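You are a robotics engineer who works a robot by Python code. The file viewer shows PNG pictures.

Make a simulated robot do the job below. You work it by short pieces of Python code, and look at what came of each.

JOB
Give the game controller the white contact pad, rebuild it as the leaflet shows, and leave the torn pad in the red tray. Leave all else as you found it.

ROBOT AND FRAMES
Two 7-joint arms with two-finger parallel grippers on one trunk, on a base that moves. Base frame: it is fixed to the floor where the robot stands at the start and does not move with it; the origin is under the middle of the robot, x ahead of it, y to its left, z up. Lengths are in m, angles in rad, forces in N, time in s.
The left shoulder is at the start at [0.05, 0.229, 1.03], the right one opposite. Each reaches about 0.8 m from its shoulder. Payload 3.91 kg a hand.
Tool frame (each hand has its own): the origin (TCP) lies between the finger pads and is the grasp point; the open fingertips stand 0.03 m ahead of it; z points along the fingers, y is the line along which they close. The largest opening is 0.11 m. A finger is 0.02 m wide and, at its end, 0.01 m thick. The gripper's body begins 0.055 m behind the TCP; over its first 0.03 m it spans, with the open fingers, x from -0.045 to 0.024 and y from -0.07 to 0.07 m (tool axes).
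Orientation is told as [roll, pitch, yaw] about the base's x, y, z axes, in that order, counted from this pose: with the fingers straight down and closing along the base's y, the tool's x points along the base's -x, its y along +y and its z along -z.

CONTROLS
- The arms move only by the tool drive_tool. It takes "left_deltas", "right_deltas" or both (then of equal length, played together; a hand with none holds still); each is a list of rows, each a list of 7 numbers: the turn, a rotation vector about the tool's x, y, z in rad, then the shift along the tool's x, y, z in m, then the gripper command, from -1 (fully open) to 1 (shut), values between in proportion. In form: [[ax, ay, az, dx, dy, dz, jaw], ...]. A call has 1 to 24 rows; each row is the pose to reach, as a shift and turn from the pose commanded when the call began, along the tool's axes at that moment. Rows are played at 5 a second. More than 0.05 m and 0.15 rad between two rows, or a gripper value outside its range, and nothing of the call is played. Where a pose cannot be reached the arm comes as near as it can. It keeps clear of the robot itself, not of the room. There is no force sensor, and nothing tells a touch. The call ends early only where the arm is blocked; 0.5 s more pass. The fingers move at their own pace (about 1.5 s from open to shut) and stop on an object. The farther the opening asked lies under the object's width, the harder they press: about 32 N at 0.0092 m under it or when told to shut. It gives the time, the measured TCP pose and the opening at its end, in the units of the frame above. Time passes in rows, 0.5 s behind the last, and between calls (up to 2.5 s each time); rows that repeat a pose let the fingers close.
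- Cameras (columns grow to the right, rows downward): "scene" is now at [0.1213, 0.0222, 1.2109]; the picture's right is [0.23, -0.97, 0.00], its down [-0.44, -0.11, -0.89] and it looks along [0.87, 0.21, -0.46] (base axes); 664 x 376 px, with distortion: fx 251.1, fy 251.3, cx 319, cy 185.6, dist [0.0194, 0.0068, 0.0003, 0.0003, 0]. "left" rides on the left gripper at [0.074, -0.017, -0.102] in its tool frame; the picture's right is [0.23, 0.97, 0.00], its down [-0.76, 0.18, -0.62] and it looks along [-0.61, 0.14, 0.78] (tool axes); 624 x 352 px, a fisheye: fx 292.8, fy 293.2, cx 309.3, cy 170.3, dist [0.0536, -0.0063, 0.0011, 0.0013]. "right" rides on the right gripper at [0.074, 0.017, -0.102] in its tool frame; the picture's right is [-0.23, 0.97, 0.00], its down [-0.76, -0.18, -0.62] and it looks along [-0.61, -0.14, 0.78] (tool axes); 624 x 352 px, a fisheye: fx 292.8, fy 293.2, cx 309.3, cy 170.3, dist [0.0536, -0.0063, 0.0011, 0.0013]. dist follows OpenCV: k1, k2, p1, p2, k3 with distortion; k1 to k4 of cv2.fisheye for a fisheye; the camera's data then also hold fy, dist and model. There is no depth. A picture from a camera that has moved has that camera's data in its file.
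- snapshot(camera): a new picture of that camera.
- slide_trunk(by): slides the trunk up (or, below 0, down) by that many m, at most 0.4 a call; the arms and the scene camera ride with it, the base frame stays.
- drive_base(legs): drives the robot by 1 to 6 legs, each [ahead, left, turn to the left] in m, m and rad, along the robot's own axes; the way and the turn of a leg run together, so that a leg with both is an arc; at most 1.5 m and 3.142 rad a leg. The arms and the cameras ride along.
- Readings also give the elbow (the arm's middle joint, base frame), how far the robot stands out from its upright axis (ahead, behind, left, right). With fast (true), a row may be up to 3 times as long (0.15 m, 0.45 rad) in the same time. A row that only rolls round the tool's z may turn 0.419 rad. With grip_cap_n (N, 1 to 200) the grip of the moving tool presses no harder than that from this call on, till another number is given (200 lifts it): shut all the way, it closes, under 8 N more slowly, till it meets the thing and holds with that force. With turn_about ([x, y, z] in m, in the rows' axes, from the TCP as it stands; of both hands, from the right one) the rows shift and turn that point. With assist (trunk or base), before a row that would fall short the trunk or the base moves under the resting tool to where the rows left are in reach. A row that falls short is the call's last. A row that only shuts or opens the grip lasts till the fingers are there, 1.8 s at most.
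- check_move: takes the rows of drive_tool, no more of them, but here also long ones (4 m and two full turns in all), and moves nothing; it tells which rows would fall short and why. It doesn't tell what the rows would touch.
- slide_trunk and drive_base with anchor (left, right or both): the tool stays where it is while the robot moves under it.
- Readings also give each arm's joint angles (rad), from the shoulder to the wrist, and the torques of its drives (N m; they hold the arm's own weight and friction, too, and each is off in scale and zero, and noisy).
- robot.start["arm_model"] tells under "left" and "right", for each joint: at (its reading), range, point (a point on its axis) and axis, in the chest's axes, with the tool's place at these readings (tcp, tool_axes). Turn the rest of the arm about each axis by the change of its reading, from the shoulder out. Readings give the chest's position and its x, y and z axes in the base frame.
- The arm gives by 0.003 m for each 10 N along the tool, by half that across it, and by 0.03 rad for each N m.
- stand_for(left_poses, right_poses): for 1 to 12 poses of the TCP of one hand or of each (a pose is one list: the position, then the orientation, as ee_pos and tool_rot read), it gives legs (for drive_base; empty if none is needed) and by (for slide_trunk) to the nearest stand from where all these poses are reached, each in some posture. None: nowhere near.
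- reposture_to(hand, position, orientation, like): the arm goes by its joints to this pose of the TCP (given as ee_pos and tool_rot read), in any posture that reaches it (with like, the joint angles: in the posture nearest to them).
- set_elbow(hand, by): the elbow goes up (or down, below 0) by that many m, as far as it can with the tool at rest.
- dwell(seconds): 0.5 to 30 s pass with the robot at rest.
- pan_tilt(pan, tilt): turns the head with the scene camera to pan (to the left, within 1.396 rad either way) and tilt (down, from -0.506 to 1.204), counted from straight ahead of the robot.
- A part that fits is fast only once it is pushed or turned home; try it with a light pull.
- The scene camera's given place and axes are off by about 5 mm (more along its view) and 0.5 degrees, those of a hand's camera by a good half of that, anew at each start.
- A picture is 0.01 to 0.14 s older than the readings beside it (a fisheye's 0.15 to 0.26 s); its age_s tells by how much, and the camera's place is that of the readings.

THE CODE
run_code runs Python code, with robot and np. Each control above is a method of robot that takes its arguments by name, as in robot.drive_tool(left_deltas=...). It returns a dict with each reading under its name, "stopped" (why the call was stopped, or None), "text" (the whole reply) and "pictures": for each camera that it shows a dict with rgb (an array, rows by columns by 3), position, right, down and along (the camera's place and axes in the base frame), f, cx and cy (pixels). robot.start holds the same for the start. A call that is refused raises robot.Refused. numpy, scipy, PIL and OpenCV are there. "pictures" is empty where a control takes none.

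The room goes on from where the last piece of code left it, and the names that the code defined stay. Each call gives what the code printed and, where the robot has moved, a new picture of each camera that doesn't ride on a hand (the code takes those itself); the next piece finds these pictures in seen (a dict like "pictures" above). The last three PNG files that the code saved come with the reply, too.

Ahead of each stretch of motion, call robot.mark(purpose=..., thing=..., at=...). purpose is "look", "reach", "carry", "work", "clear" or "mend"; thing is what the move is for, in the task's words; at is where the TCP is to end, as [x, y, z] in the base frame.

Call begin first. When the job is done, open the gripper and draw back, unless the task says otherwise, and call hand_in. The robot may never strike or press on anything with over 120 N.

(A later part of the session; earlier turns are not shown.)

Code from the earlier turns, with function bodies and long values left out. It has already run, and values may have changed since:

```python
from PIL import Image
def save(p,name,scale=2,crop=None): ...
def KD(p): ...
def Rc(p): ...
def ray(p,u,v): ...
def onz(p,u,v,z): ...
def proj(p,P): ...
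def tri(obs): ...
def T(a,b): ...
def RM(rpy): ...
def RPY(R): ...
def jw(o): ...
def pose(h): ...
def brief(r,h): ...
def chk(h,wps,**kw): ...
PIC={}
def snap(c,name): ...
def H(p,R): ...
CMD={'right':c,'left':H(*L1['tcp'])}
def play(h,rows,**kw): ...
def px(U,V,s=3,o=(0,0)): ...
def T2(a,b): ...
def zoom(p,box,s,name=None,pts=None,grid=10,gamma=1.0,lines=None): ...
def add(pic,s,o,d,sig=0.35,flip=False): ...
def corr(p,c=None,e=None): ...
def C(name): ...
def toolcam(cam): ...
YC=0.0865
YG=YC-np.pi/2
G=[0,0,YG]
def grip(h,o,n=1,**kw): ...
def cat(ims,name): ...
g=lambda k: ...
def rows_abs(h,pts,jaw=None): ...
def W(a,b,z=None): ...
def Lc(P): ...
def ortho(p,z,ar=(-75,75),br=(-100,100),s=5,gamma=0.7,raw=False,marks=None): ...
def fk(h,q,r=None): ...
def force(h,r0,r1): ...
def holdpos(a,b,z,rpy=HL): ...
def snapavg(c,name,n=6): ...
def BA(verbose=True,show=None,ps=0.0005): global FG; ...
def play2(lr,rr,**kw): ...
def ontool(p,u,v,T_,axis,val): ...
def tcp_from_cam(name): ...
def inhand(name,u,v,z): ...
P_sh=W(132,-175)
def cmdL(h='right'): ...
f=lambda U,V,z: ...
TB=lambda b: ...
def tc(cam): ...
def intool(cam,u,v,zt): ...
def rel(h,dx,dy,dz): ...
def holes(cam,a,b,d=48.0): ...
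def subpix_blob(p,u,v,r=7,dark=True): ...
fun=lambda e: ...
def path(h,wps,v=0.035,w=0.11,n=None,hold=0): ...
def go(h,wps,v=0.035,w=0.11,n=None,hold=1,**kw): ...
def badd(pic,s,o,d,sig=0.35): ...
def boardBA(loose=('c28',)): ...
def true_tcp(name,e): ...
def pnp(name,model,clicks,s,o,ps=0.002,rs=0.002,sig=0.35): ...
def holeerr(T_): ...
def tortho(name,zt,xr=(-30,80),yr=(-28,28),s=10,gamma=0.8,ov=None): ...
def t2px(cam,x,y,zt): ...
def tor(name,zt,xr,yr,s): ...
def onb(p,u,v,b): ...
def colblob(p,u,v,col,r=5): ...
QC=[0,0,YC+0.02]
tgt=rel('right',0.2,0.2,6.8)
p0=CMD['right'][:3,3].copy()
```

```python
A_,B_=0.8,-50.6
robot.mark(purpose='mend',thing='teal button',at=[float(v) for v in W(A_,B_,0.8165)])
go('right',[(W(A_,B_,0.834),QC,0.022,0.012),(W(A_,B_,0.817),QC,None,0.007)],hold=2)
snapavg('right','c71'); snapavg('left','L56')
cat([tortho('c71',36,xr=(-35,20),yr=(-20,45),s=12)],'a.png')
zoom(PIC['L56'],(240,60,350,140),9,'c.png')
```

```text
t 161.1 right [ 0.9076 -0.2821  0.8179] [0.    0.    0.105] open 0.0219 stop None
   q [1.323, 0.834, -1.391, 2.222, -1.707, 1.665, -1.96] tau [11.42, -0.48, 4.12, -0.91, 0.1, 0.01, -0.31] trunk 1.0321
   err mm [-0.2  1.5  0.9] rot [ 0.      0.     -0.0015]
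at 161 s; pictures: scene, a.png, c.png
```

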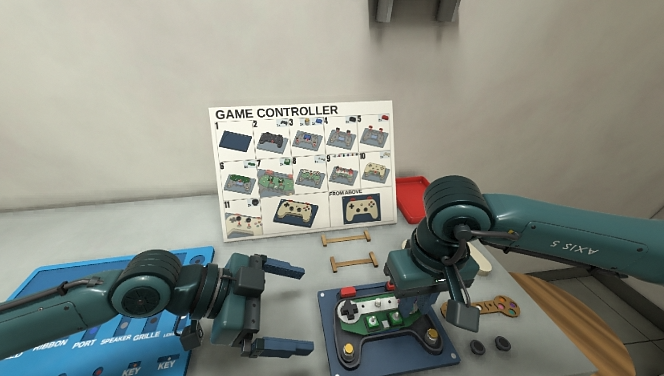

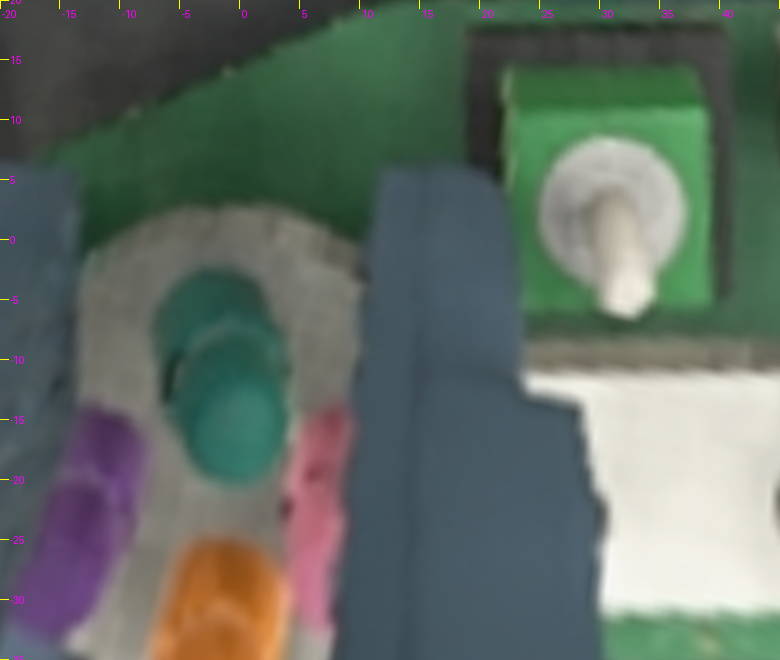

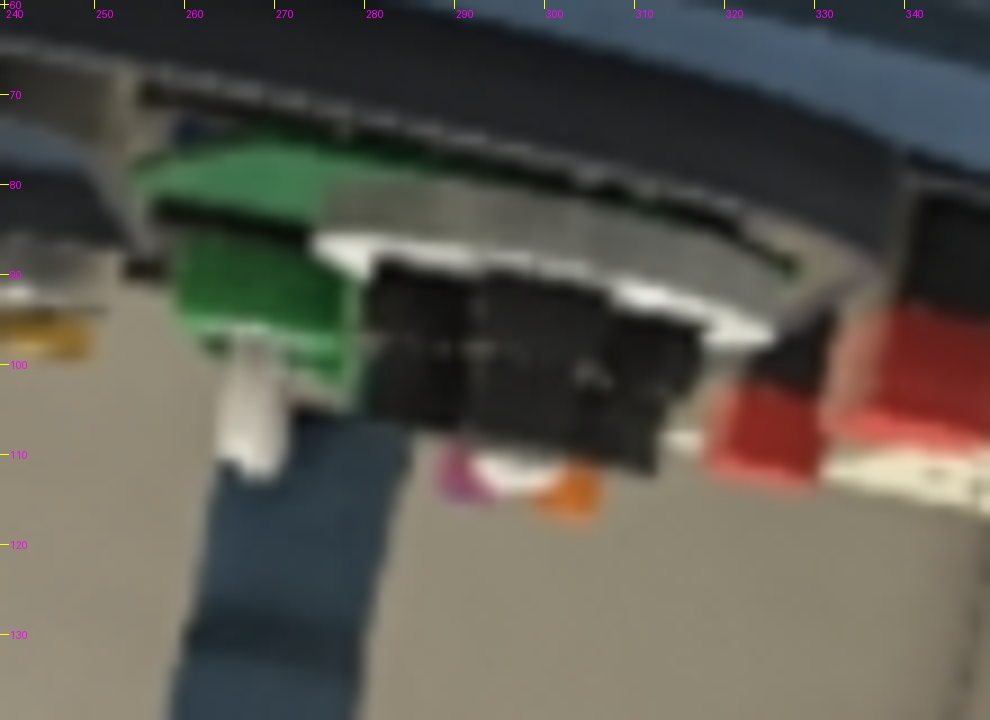

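```python
robot.mark(purpose='mend',thing='teal button',at=[float(v) for v in rel('right',0,-0.7,2.5)])
go('right',[(rel('right',0,-0.7,0),None,0.014)],hold=0,grip_cap_n=3)
grip('right',0.0,grip_cap_n=3)
snapavg('right','c72'); snapavg('left','L57')
cat([tortho('pk_teal',36,xr=(-35,20),yr=(-20,45),s=8),tortho('c72',36,xr=(-35,20),yr=(-20,45),s=8)],'a.png')
zoom(PIC['L57'],(240,60,350,140),9,'c.png')
```

```text
t 161.8 right [ 0.9078 -0.2841  0.8167] [0.001 0.    0.105] open 0.0154 stop None
   q [1.319, 0.843, -1.391, 2.224, -1.709, 1.663, -1.965] tau [10.62, 0.25, 3.78, -1.15, 0.04, -0.16, -0.29] trunk 1.0321
   err mm [-0.1  0.2 -0.3] rot [ 0.001   0.0001 -0.0015]
t 162.9 right [ 0.9076 -0.284   0.8169] [0.001 0.    0.105] open 0.007 stop None
   q [1.321, 0.843, -1.391, 2.224, -1.709, 1.663, -1.965] tau [11.31, 0.68, 4.27, -1.18, 0.1, -0.06, -0.3] trunk 1.0321
   err mm [-0.3  0.3 -0.1] rot [ 0.001   0.0001 -0.0015]
at 163 s; pictures: scene, a.png, c.png
```

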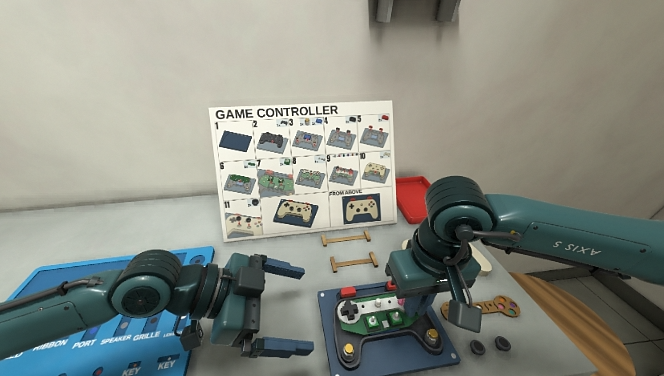

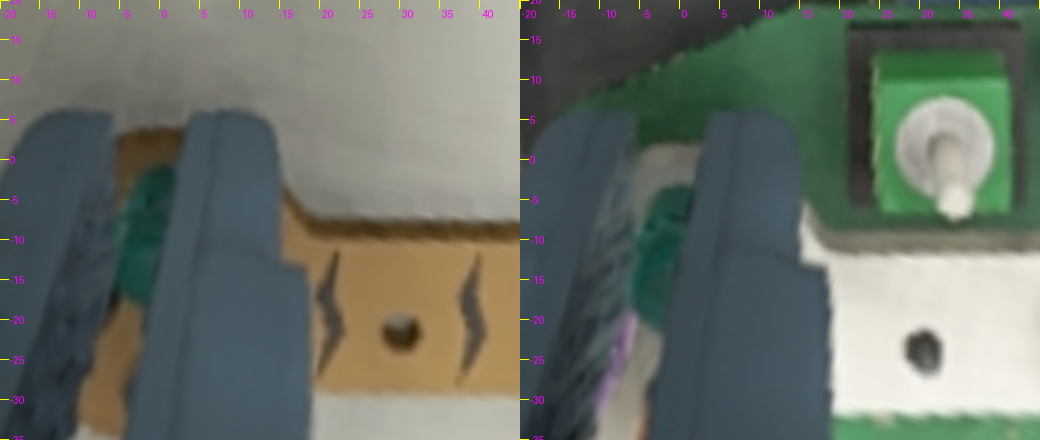

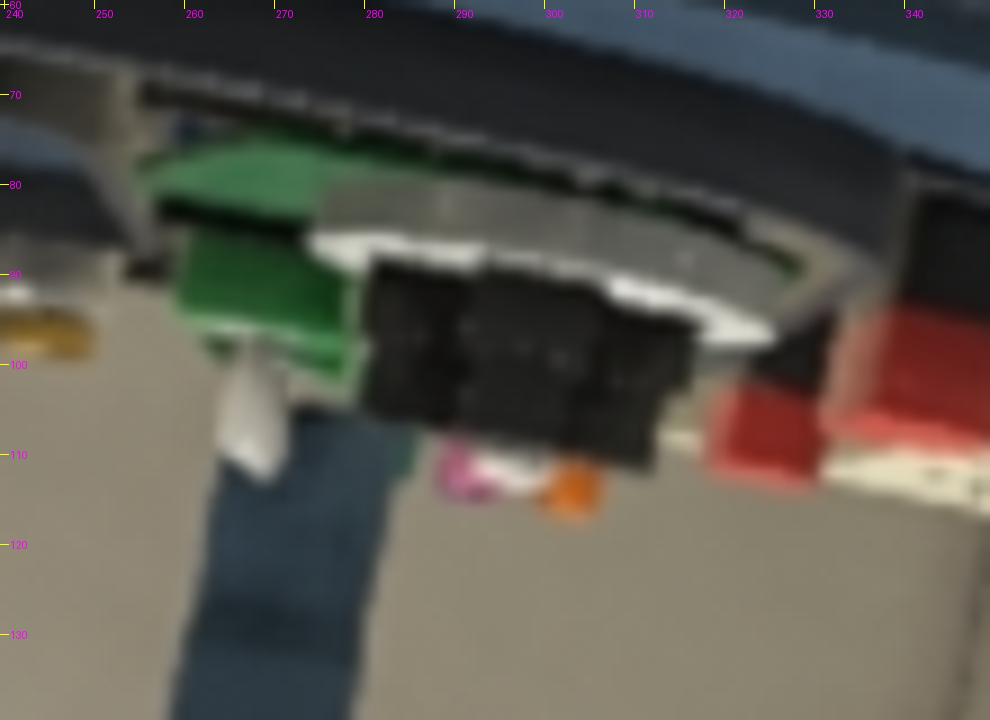

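```python
go('right',[(rel('right',0,0,2.0),None,None)],hold=0)
p0=CMD['right'][:3,3].copy()
robot.mark(purpose='clear',thing='teal button',at=[float(v) for v in W(8,-58,0.845)])
grip('right',0.015,grip_cap_n=10)
go('right',[(np.r_[p0[:2],0.830],None,None,0.014),(W(8,-58,0.845),[0,0,YC-0.1],0.035,0.02)],hold=1)
snapavg('right','c73'); snapavg('left','L58')
cat([tortho('c73',64,xr=(-45,30),yr=(-30,85),s=8)],'a.png')
zoom(PIC['L58'],(240,60,350,140),9,'c.png')
zoom(snapavg('scene','S24'),(315,270,535,376),5,'b.png')
```

```text
t 163.4 right [ 0.907  -0.2833  0.816 ] [ 0.    -0.002  0.105] open 0.007 stop None
   q [1.321, 0.84, -1.391, 2.224, -1.71, 1.663, -1.962] tau [10.58, -0.35, 3.54, -1.01, 0.12, -0.22, -0.26] trunk 1.0322
   err mm [-0.9  1.   1. ] rot [ 0.0002 -0.002  -0.0015]
t 164.0 right [ 0.9076 -0.2843  0.8145] [ 0.    -0.002  0.105] open 0.0149 stop None
   q [1.319, 0.84, -1.395, 2.224, -1.712, 1.663, -1.962] tau [10.79, -0.04, 4.92, -0.92, 0.08, -0.13, -0.33] trunk 1.0321
   err mm [-0.3 -0.  -0.5] rot [ 0.0002 -0.002  -0.0015]
t 165.1 right [ 0.9168 -0.2897  0.8456] [ 0.    -0.001 -0.014] open 0.0353 stop None
   q [1.374, 0.841, -1.34, 2.196, -1.632, 1.714, -1.871] tau [11.26, -0.02, 4.23, -1.68, 0.01, -0.08, -0.28] trunk 1.0321
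   err mm [1.2 0.6 0.6] rot [-0.     -0.001  -0.0005]
at 165 s; pictures: scene, a.png, c.png, b.png
```

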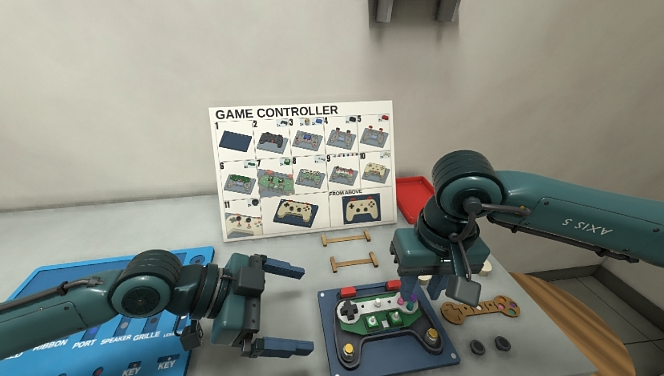

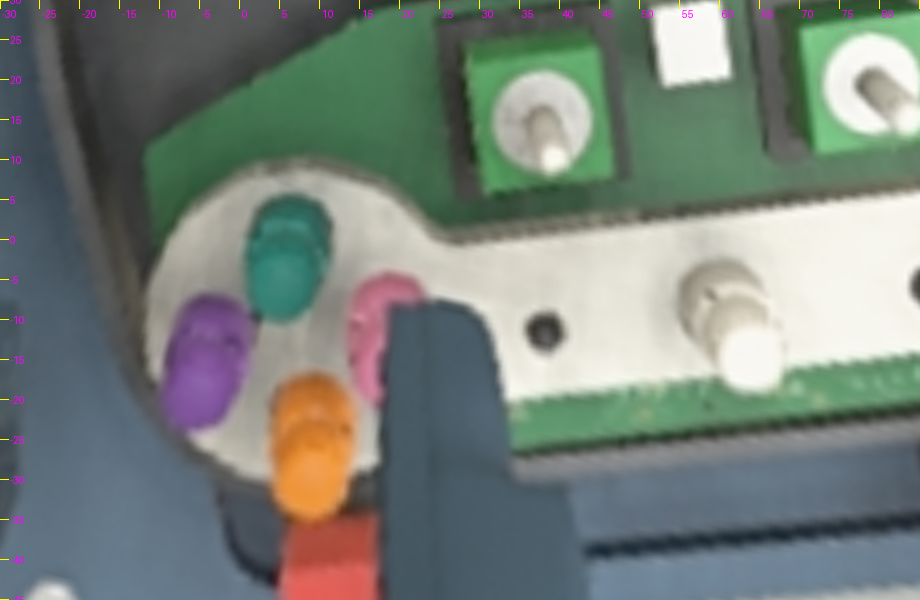

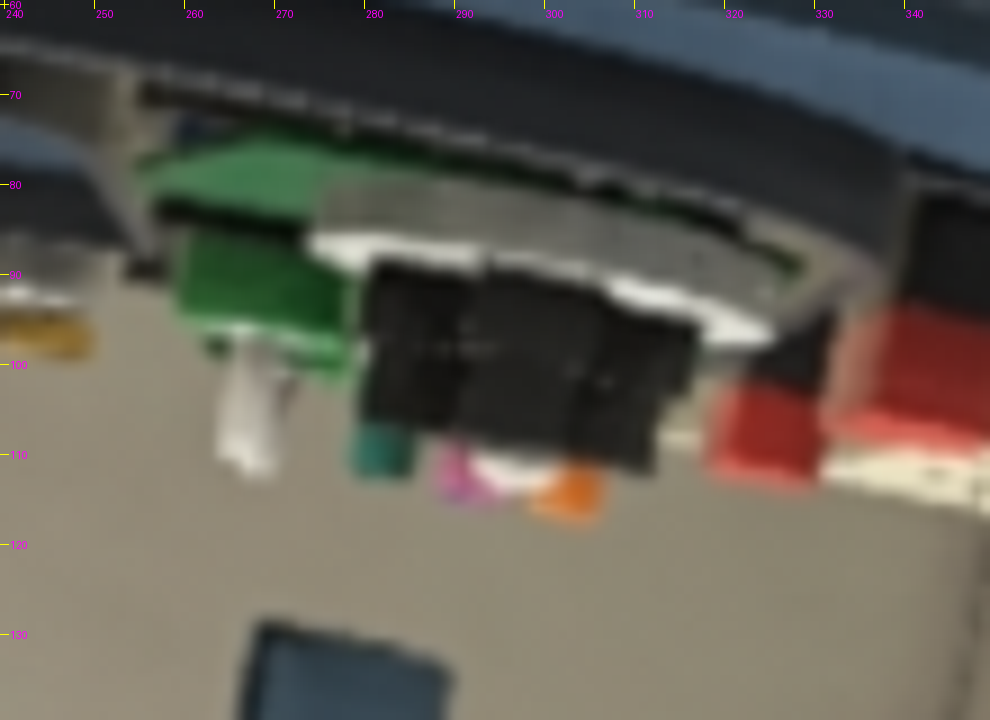

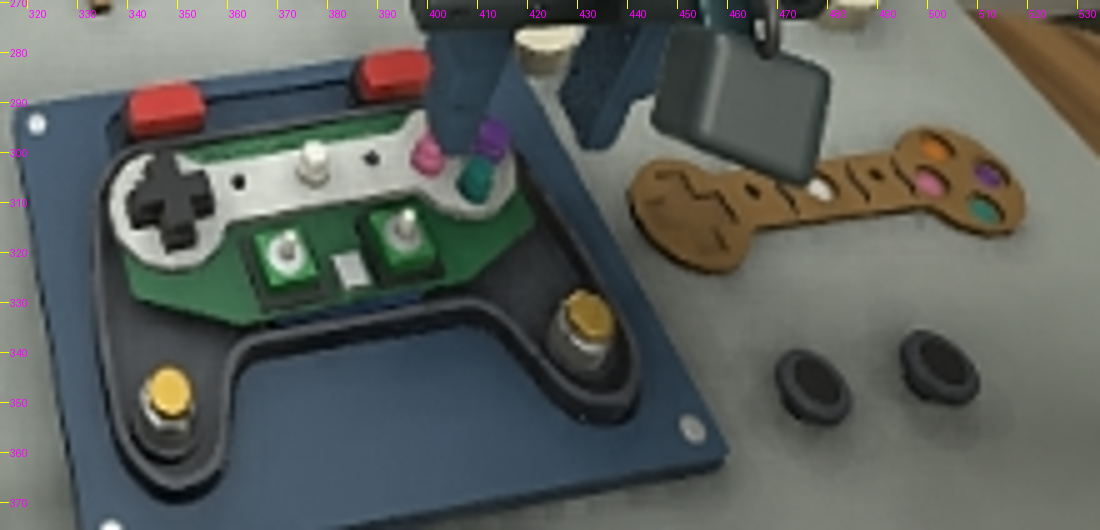

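```python
for nm in ['c22','c23','c24','c25','c26','c27']:
    if nm in PIC:
        p=PIC[nm]; print(nm, Lc(p['cmd'][:3,3]).round(1) if 'cmd' in p else None, p['cmd'][2,3].round(4) if 'cmd' in p else None, np.round(tcp_from_cam(nm)[0],4))
o=Image.new('RGB',(1248,704))
for i,nm in enumerate(['c23','c24','c25','c26']): o.paste(Image.fromarray(PIC[nm]['rgb']),((i%2)*624,(i//2)*352))
o.save('a.png')
cat([tortho('c23',17,xr=(-35,85),yr=(-75,55),s=4),tortho('c24',17,xr=(-35,85),yr=(-75,55),s=4)],'b.png')
print([k for k in PIC.keys()])
```

```text
c22 [12.9  2.3] 0.8058 [ 0.9136 -0.2282  0.8065]
c23 [12.9  2.3] 0.8058 [ 0.9137 -0.2288  0.8062]
c24 [12.2  2.3] 0.811 [ 0.9134 -0.2289  0.8105]
c25 [12.2  2.3] 0.848 [ 0.9123 -0.2302  0.8481]
c26 [ 132. -175.] 0.7835 [ 1.0473 -0.3968  0.784 ]
c27 [ 132. -175.] 0.7835 [ 1.0466 -0.395   0.784 ]
['R1', 'L1', 'S1', 'S0', 'leaf', 'c1', 'c2', 'c3', 'c4', 'S2', 'c5', 'S3', 'c6', 'S4', 'c7', 'S5', 'c8', 'S6', 'L2', 'S7', 'c9', 'L3', 'c10', 'c11', 'L4', 'c12', 'c13', 'L5', 'S8', 'c14', 'c15', 'c16', 'c17', 'c18', 'c19', 'c20', 'L6', 'c21', 'L7', 'S9', 'c22', 'c23', 'L8', 'c24', 'L9', 'S10', 'c25', 'L10', 'S11', 'c26', 'c27', 'S12', 'c28', 'L11', 'c29', 'c30', 'L12', 'c31', 'c32', 'L13', 'c33', 'c34', 'c35', 'S13', 'L14', 'c36', 'L15', 'c37', 'L16', 'S14', 'L17', 'L18', 'L19', 'L20', 'L21', 'c38', 'L22', 'L23', 'L24', 'S15', 'L25', 'L26', 'c39', 'L27', 'S16', 'c40', 'c41', 'pk_pink', 'c42', 'S17', 'c43', 'L28', 'c44', 'L29', 'c45', 'L30', 'c46', 'L31', 'c47', 'L32', 'S18', 'pk_purple', 'c48', 'L33', 'c49', 'L34', 'c50', 'L35', 'c51', 'L36', 'S19', 'pk_home', 'c52', 'L37', 'c53', 'L38', 'c54', 'L39', 'c55', 'L40', 'S20', 'pk_dpad', 'c56', 'L41', 'c57', 'L42', 'c58', 'L43', 'c59', 'L44', 'c60', 'L45', 'c61', 'L46', 'S21', 'pk_orange', 'c62',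 'L47', 'c63', 'L48', 'c64', 'L49', 'c65', 'L50', 'S22', 'pk_teal', 'c66', 'L51', 'c67', 'L52', 'c68', 'L53', 'c69', 'L54', 'c70', 'L55', 'S23', 'c71', 'L56', 'c72', 'L57', 'c73', 'L58', 'S24']
at 165 s; pictures: a.png, b.png
```

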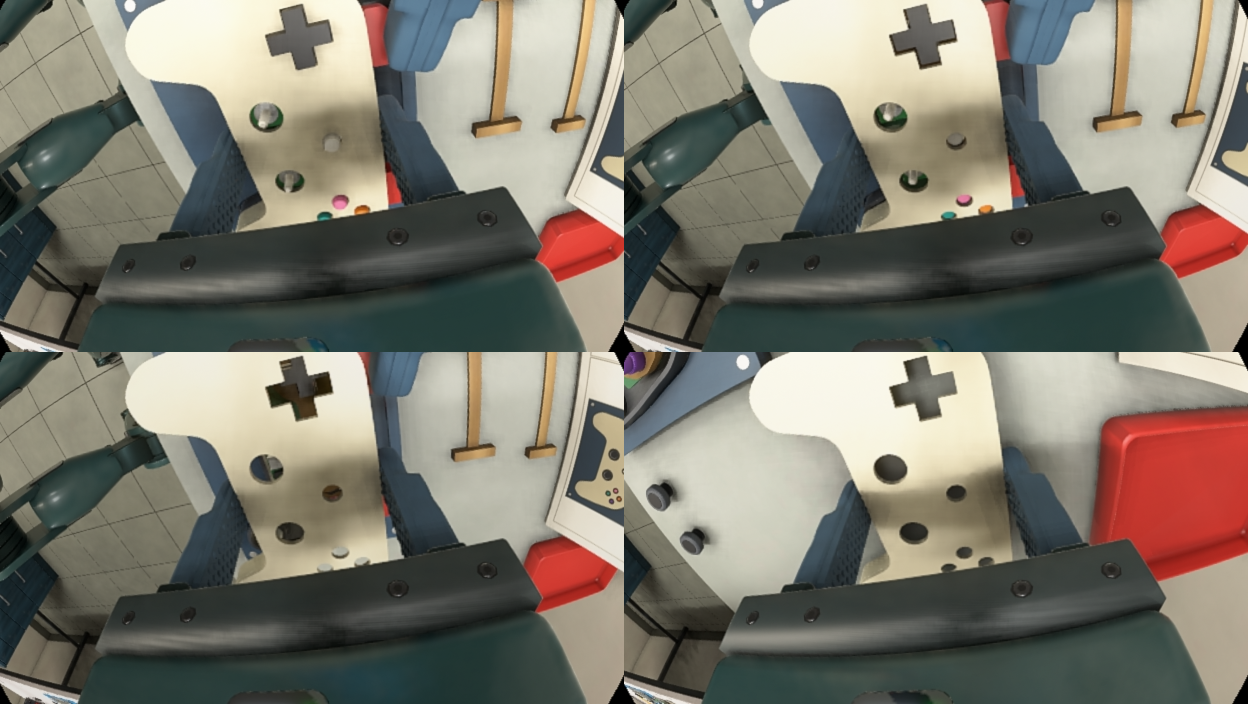

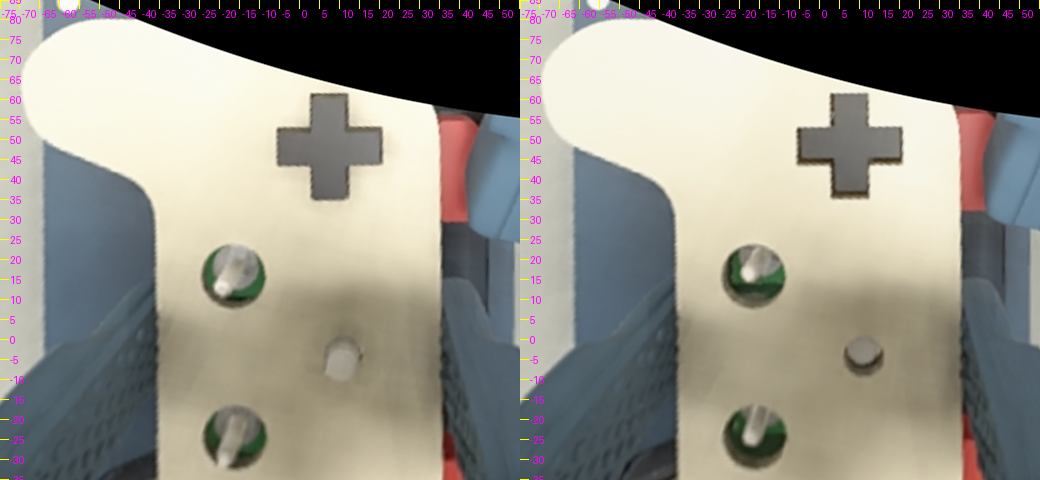

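```python
print(Lc(P_sh),P_sh)
robot.mark(purpose='reach',thing='top shell',at=[float(v) for v in W(132,-175,0.7835)])
wps=[(W(126,-169,0.835),[0,0,YG+0.1],0.088,0.04),(W(132,-175,0.815),G,None,0.02),(W(132,-175,0.7835),G,None,0.012)]
rows=path('right',wps,w=0.14,hold=1); print(len(rows)); print(robot.check_move(right_deltas=rows)['text'])
play('right',rows)
snapavg('right','c74')
cat([tortho('c27',17,xr=(-35,85),yr=(-75,55),s=4),tortho('c74',17,xr=(-35,85),yr=(-75,55),s=4)],'b.png')
```

```text
[ 132. -175.] [ 1.04923918 -0.39617206]
16
every row is in reach
t 168.5 right [ 1.0506 -0.3955  0.7837] [-3.000e-03 -1.000e-03 -1.481e+00] open 0.0874 stop None
   q [1.295, 0.84, -1.358, 1.604, -1.751, 1.585, -0.995] tau [13.93, 0.26, 5.3, -0.85, 0.03, -0.21, -0.45] trunk 1.0305
   err mm [1.4 0.7 0.2] rot [-0.0013  0.0029  0.0033]
at 168 s; pictures: scene, b.png
```

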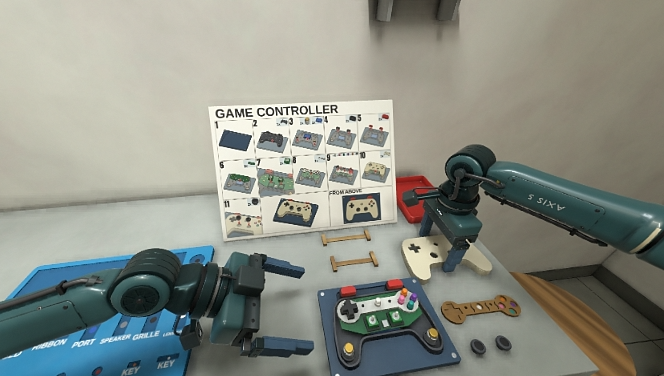

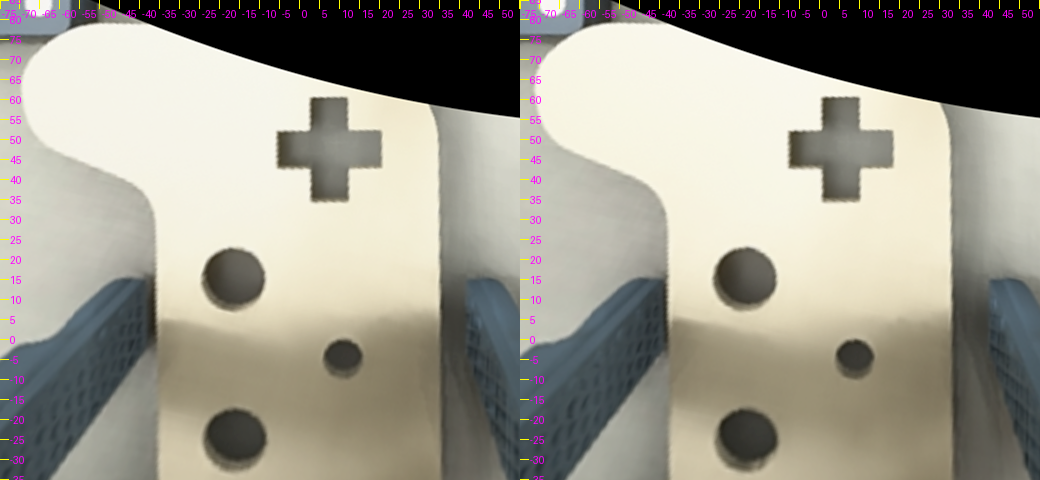

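```python
go('right',[(rel('right',0,-1.5,0),None,0.074)],hold=0,grip_cap_n=32)
grip('right',0.0,grip_cap_n=32)
snapavg('right','pk_shell'); snapavg('scene','S25')
cat([tortho('c23',17,xr=(-35,85),yr=(-75,55),s=4),tortho('pk_shell',17,xr=(-35,85),yr=(-75,55),s=4)],'b.png')
a=ortho(C('S12'),0.7925,ar=(-70,70),br=(-90,90),s=5,gamma=0.9); b=ortho(C('S25'),0.7925,ar=(-70,70),br=(-90,90),s=5,gamma=0.9)
o=Image.new('RGB',(900,1400)); o.paste(a,(0,0)); o.paste(b,(0,700)); o.save('a.png')
print(PIC['S12']['position'],PIC['S25']['position'])
```

```text
t 169.2 right [ 1.0494 -0.3957  0.7836] [-1.000e-03 -1.000e-03 -1.481e+00] open 0.074 stop None
   q [1.295, 0.845, -1.358, 1.614, -1.751, 1.585, -0.991] tau [13.4, 1.25, 4.94, -0.76, 0.04, -0.13, -0.26] trunk 1.0305
   err mm [1.7 0.6 0.1] rot [-0.0011  0.0009  0.0033]
t 170.1 right [ 1.0493 -0.3957  0.7836] [-1.000e-03 -1.000e-03 -1.481e+00] open 0.0693 stop None
   q [1.295, 0.845, -1.358, 1.614, -1.751, 1.583, -0.99] tau [13.7, 0.33, 5.06, -0.48, 0.07, -0.07, -0.3] trunk 1.0305
   err mm [1.6 0.6 0.1] rot [-0.0011  0.0009  0.0033]
[ 0.5136 -0.1784  1.1958] [ 0.6935 -0.1086  1.1972]
at 170 s; pictures: scene, b.png, a.png
```

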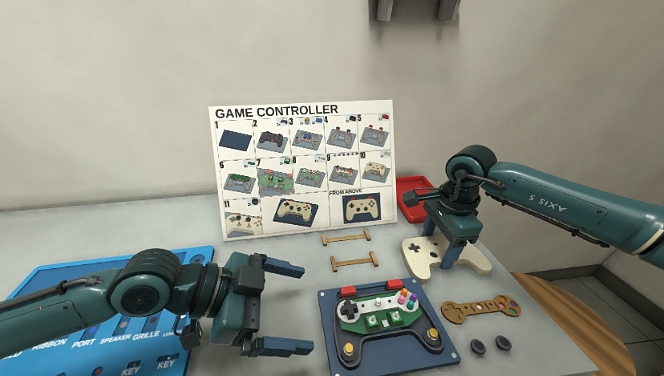

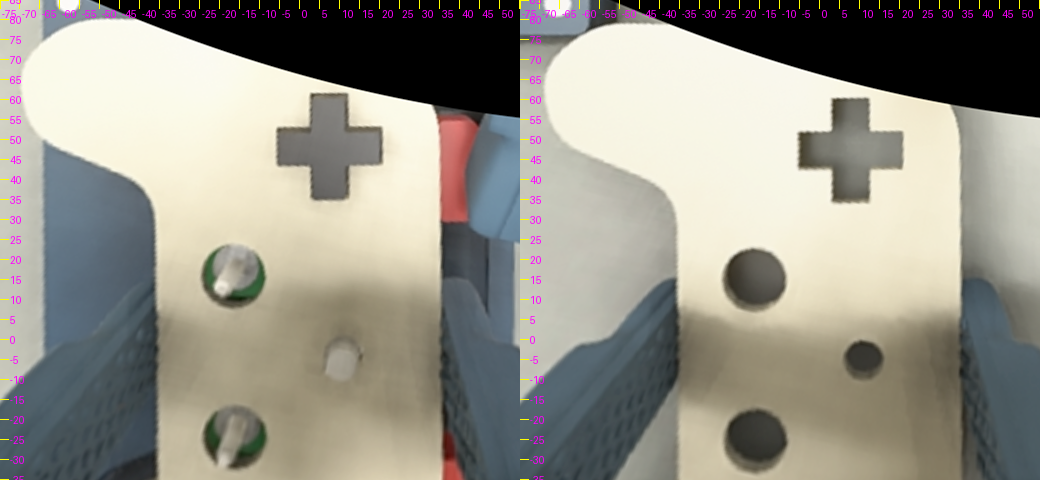

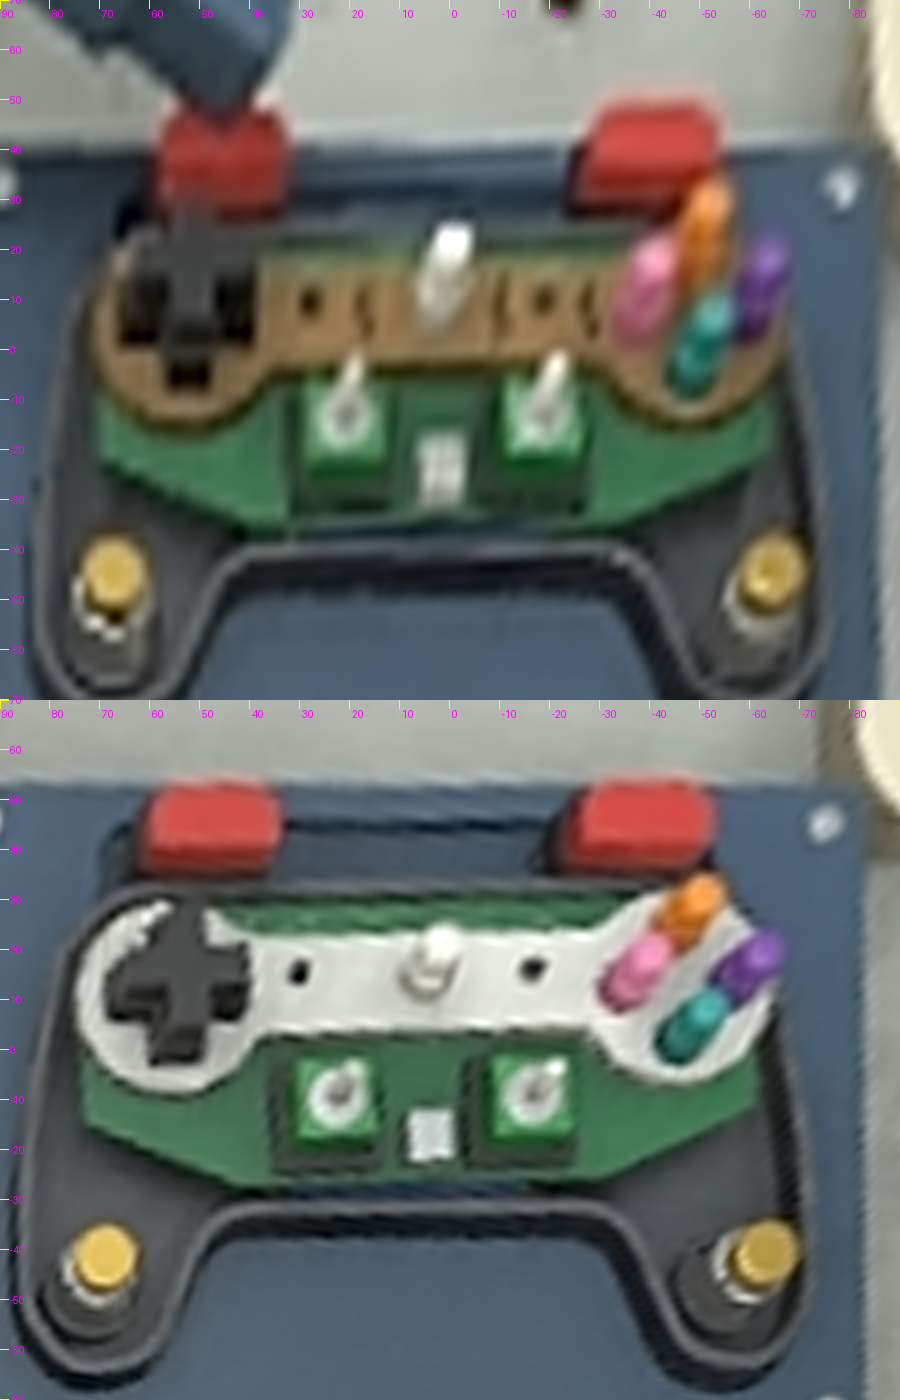

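```python
def feats(nm):
    p=C(nm); out={}
    for k,(u,v),col,z in [('pink',(401.5,299),(1,-1.2,.2),0.789),('purple',(413.5,298),(0,-1,1),0.789),('motL',(347,347.5),(.5,.5,-1),0.784),('motR',(433,333),(.5,.5,-1),0.784),('bumpL',(348,290),(1,-.5,-.5),0.783),('bumpR',(394.5,283.5),(1,-.5,-.5),0.783)]:
        q=colblob(p,u,v,col,r=7 if k[:3] in('pin','pur','mot') else 11); out[k]=Lc(onz(p,*q,z)).round(1)
    return out
for nm in ['S19','S20','S21','S25']: print(nm,feats(nm))
```

```text
S19 {'pink': array([ 16.3, -42. ]), 'purple': array([ 16.8, -65.3]), 'motL': array([-39.2,  66.1]), 'motR': array([-38.5, -68.3]), 'bumpL': array([50.5, 43.8]), 'bumpR': array([ 50.6, -44.1])}
S20 {'pink': array([ 16. , -41.3]), 'purple': array([ 16.5, -64.5]), 'motL': array([-39.1,  66.1]), 'motR': array([-38.5, -68.3]), 'bumpL': array([50.4, 43.7]), 'bumpR': array([ 50.6, -44.2])}
S21 {'pink': array([ 17.6, -39.8]), 'purple': array([ 18.2, -63.2]), 'motL': array([-38.2,  67.3]), 'motR': array([-37.4, -67.3]), 'bumpL': array([51.3, 45. ]), 'bumpR': array([ 51.6, -43. ])}
S25 {'pink': array([ 20.3, -41.6]), 'purple': array([ 20.2, -63.3]), 'motL': array([-38.4,  67.4]), 'motR': array([-37.8, -67.1]), 'bumpL': array([51.4, 45. ]), 'bumpR': array([ 47.8, -44.9])}
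at 170 s; pictures: none, as the robot has not moved
```

```python
p0=CMD['right'][:3,3].copy()
GS=[0,0,YG+0.008]
A_,B_=9.6,6.7
robot.mark(purpose='carry',thing='top shell',at=[float(v) for v in W(A_,B_,0.8055)])
wps=[(np.r_[p0[:2],0.80],None,None,0.016),(W(124,-165,0.832),None,None,0.03),(W(100,-130,0.848),None,None,0.04),(W(20,-8,0.85),GS,None,0.04),(W(A_,B_,0.842),GS,None,0.02),(W(A_,B_,0.8175),GS,None,0.008)]
go('right',wps,hold=2)
snapavg('right','c75'); snapavg('left','L59')
cat([tortho('c75',17,xr=(-50,65),yr=(-30,30),s=8),tortho('c75',24,xr=(-50,65),yr=(-30,30),s=8)],'a.png')
zoom(PIC['L59'],(180,40,400,150),5,'c.png')
zoom(snapavg('scene','S26'),(315,270,535,376),5,'b.png')
```

```text
t 173.0 right [ 0.9118 -0.2256  0.8169] [-1.000e-03 -1.000e-03 -1.481e+00] open 0.0693 stop None
   q [1.332, 0.63, -1.396, 2.152, -1.714, 1.702, -0.243] tau [11.89, 0.16, 5.18, -1.04, 0.04, -0.1, -0.29] trunk 1.0301
   err mm [ 0.2  0.2 -0.6] rot [-0.0011  0.0009 -0.0047]
at 173 s; pictures: scene, a.png, c.png, b.png
```

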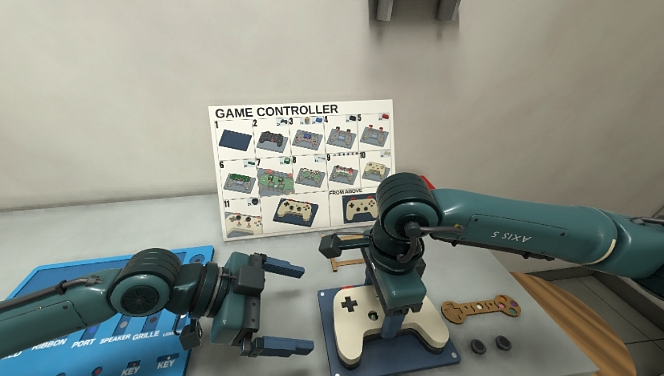

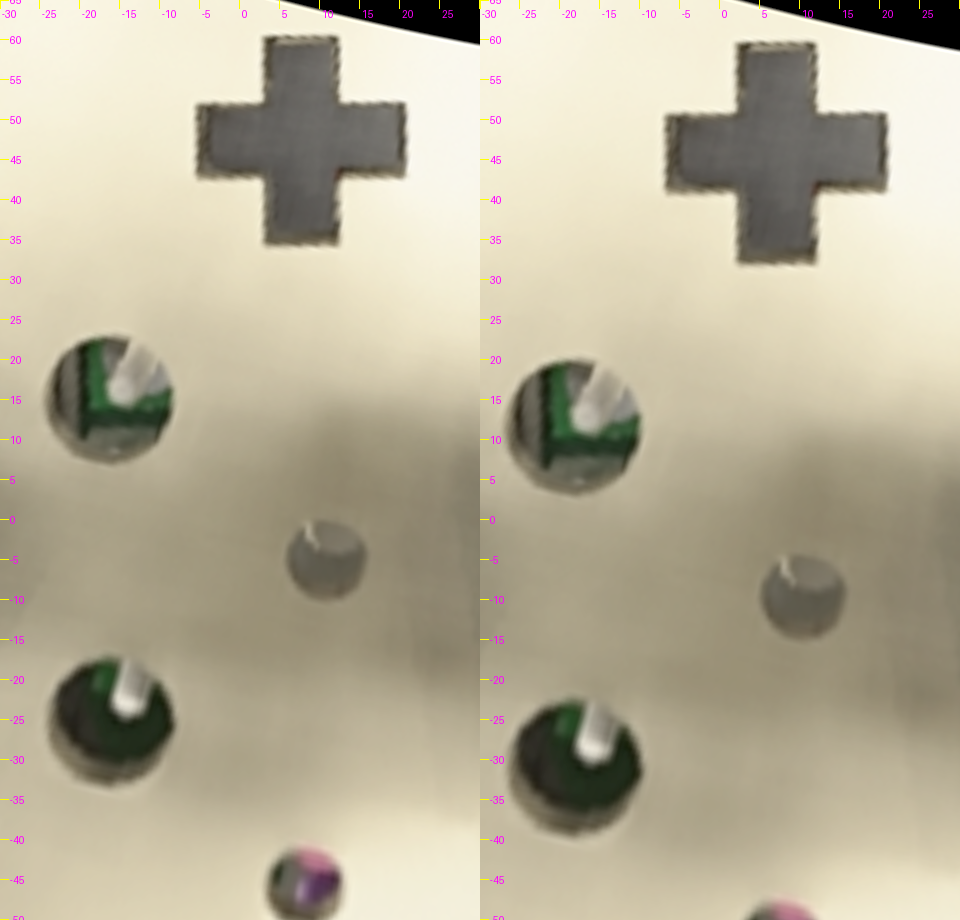

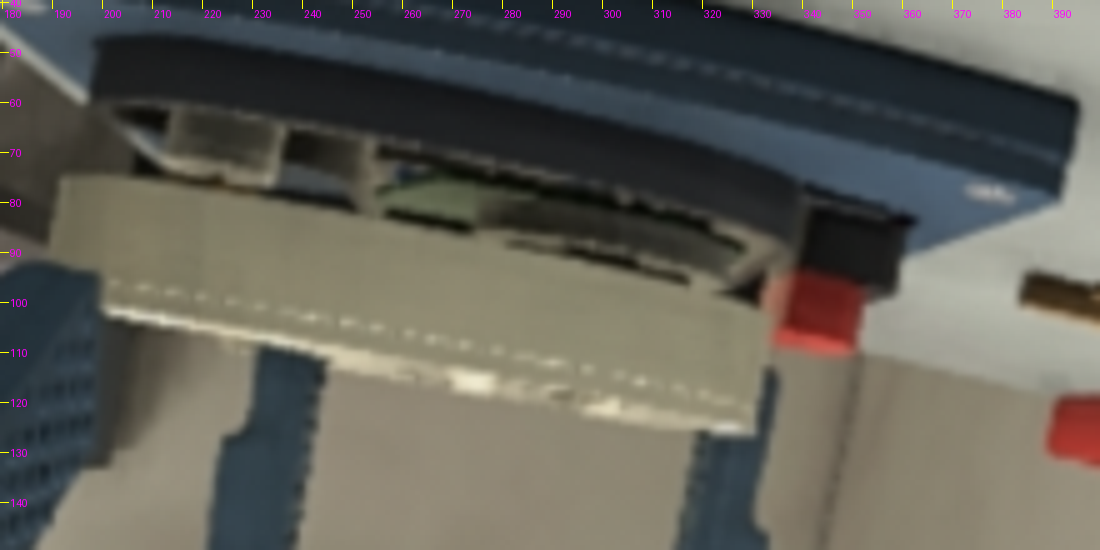

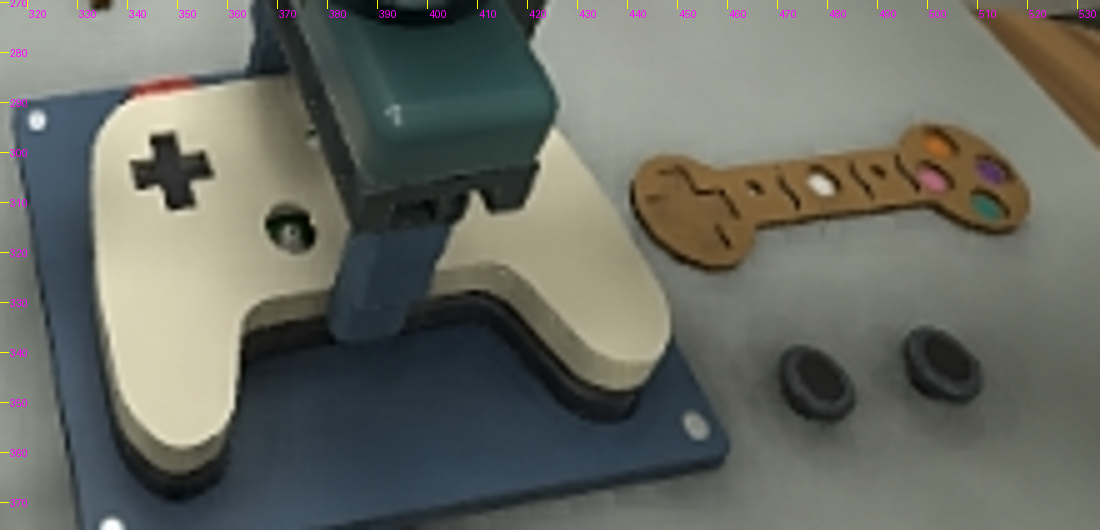

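```python
GS2=[0,0,YG+0.012]
go('right',[(rel('right',-0.8,0.7,4.0),GS2,None)],hold=2)
snapavg('right','c76'); snapavg('left','L60')
cat([tortho('c76',17,xr=(-60,65),yr=(-30,30),s=8),tortho('c76',20.5,xr=(-60,65),yr=(-30,30),s=8)],'a.png')
zoom(PIC['L60'],(180,40,400,150),5,'c.png')
```

```text
t 173.9 right [ 0.9125 -0.2269  0.8132] [-0.003  0.002 -1.47 ] open 0.0693 stop None
   q [1.323, 0.634, -1.403, 2.152, -1.726, 1.695, -0.257] tau [12.14, 0.18, 4.75, -0.68, 0.05, -0.05, -0.29] trunk 1.0301
   err mm [ 0.1 -0.4 -0.3] rot [0.0017 0.0032 0.0023]
at 174 s; pictures: scene, a.png, c.png
```

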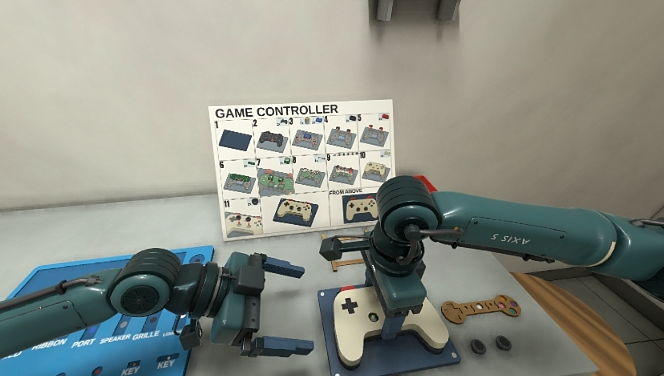

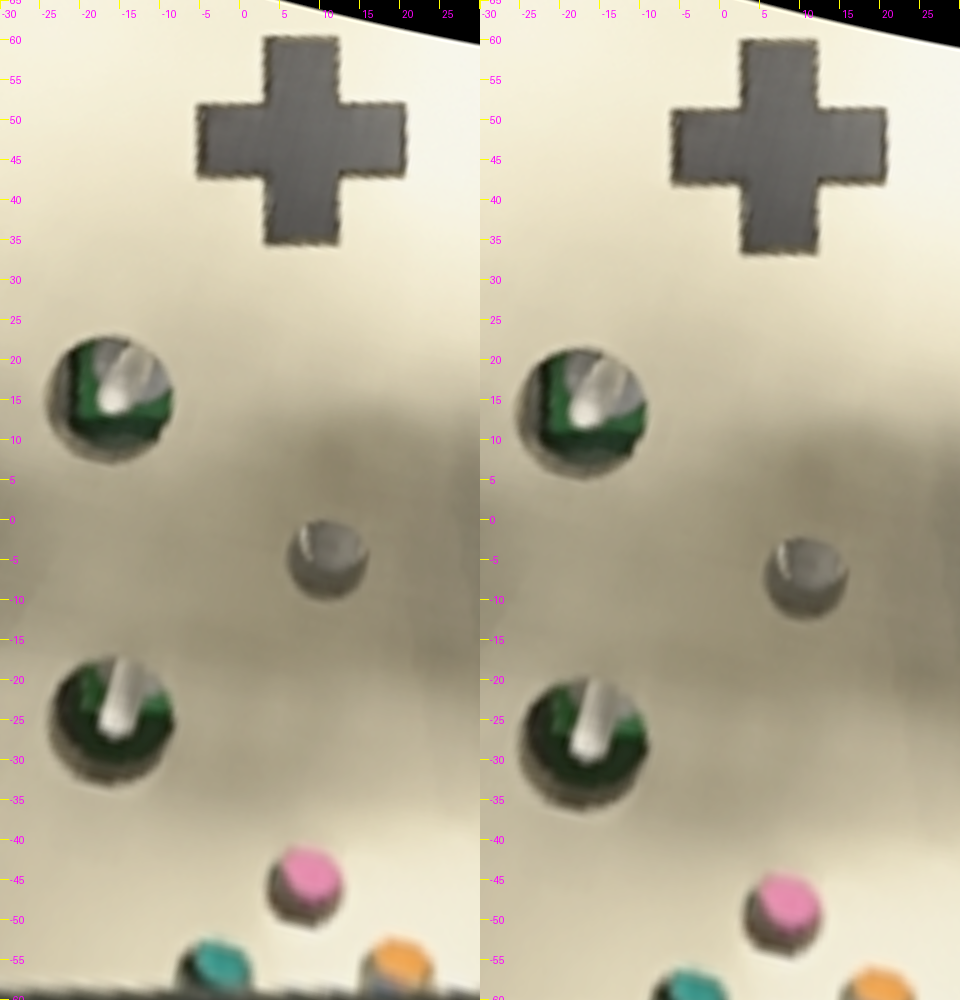

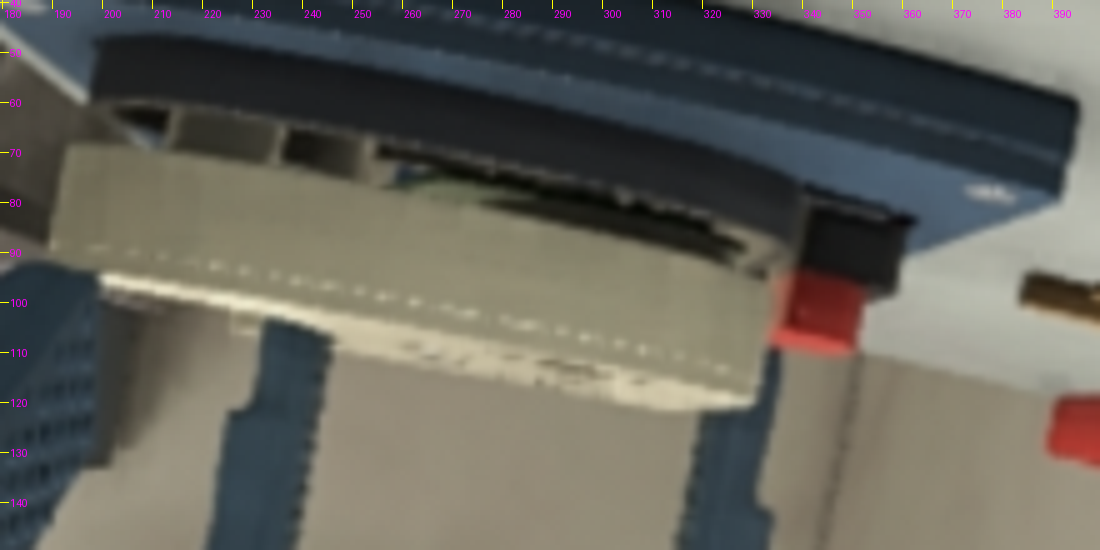

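```python
p=C('L60')
for nm,uv,b in [('bot L low',(198.6,48.5),70),('bot L rim',(197.2,58.5),70),('top L rim',(193,69),70),('top L up',(189.5,88),70),('bot R low',(340.3,77),58),('bot R rim',(339,86),58),('top R rim',(333.5,97),58),('top R up',(330.3,119),58)]:
    print(nm,onb(p,*uv,b))
cat([zoom(PIC['L60'],(180,40,230,100),10,gamma=0.6),zoom(PIC['L60'],(310,65,360,125),10,gamma=0.6)],'a.png')
o=Image.new('RGB',(1248,704))
for i,nm in enumerate(['L6','L7','L8','L9']): o.paste(Image.fromarray(PIC[nm]['rgb']),((i%2)*624,(i//2)*352))
o.save('b.png')
cat([ortho(C('S25'),0.7725,ar=(-80,60),br=(-90,90),s=3,gamma=0.8),ortho(C(snapavg('scene','S27') and 'S27'),0.779,ar=(-80,60),br=(-90,90),s=3,gamma=0.8)],'c.png')
```

```text
bot L low (array([-59.4,  70. ]), np.float64(0.7647))
bot L rim (array([-58.9,  70. ]), np.float64(0.7719))
top L rim (array([-60.3,  70. ]), np.float64(0.7797))
top L up (array([-60.1,  70. ]), np.float64(0.7932))
bot R low (array([44.4, 58. ]), np.float64(0.7634))
bot R rim (array([44.7, 58. ]), np.float64(0.7703))
top R rim (array([42.3, 58. ]), np.float64(0.7793))
top R up (array([43.2, 58. ]), np.float64(0.7959))
at 174 s; pictures: a.png, b.png, c.png
```

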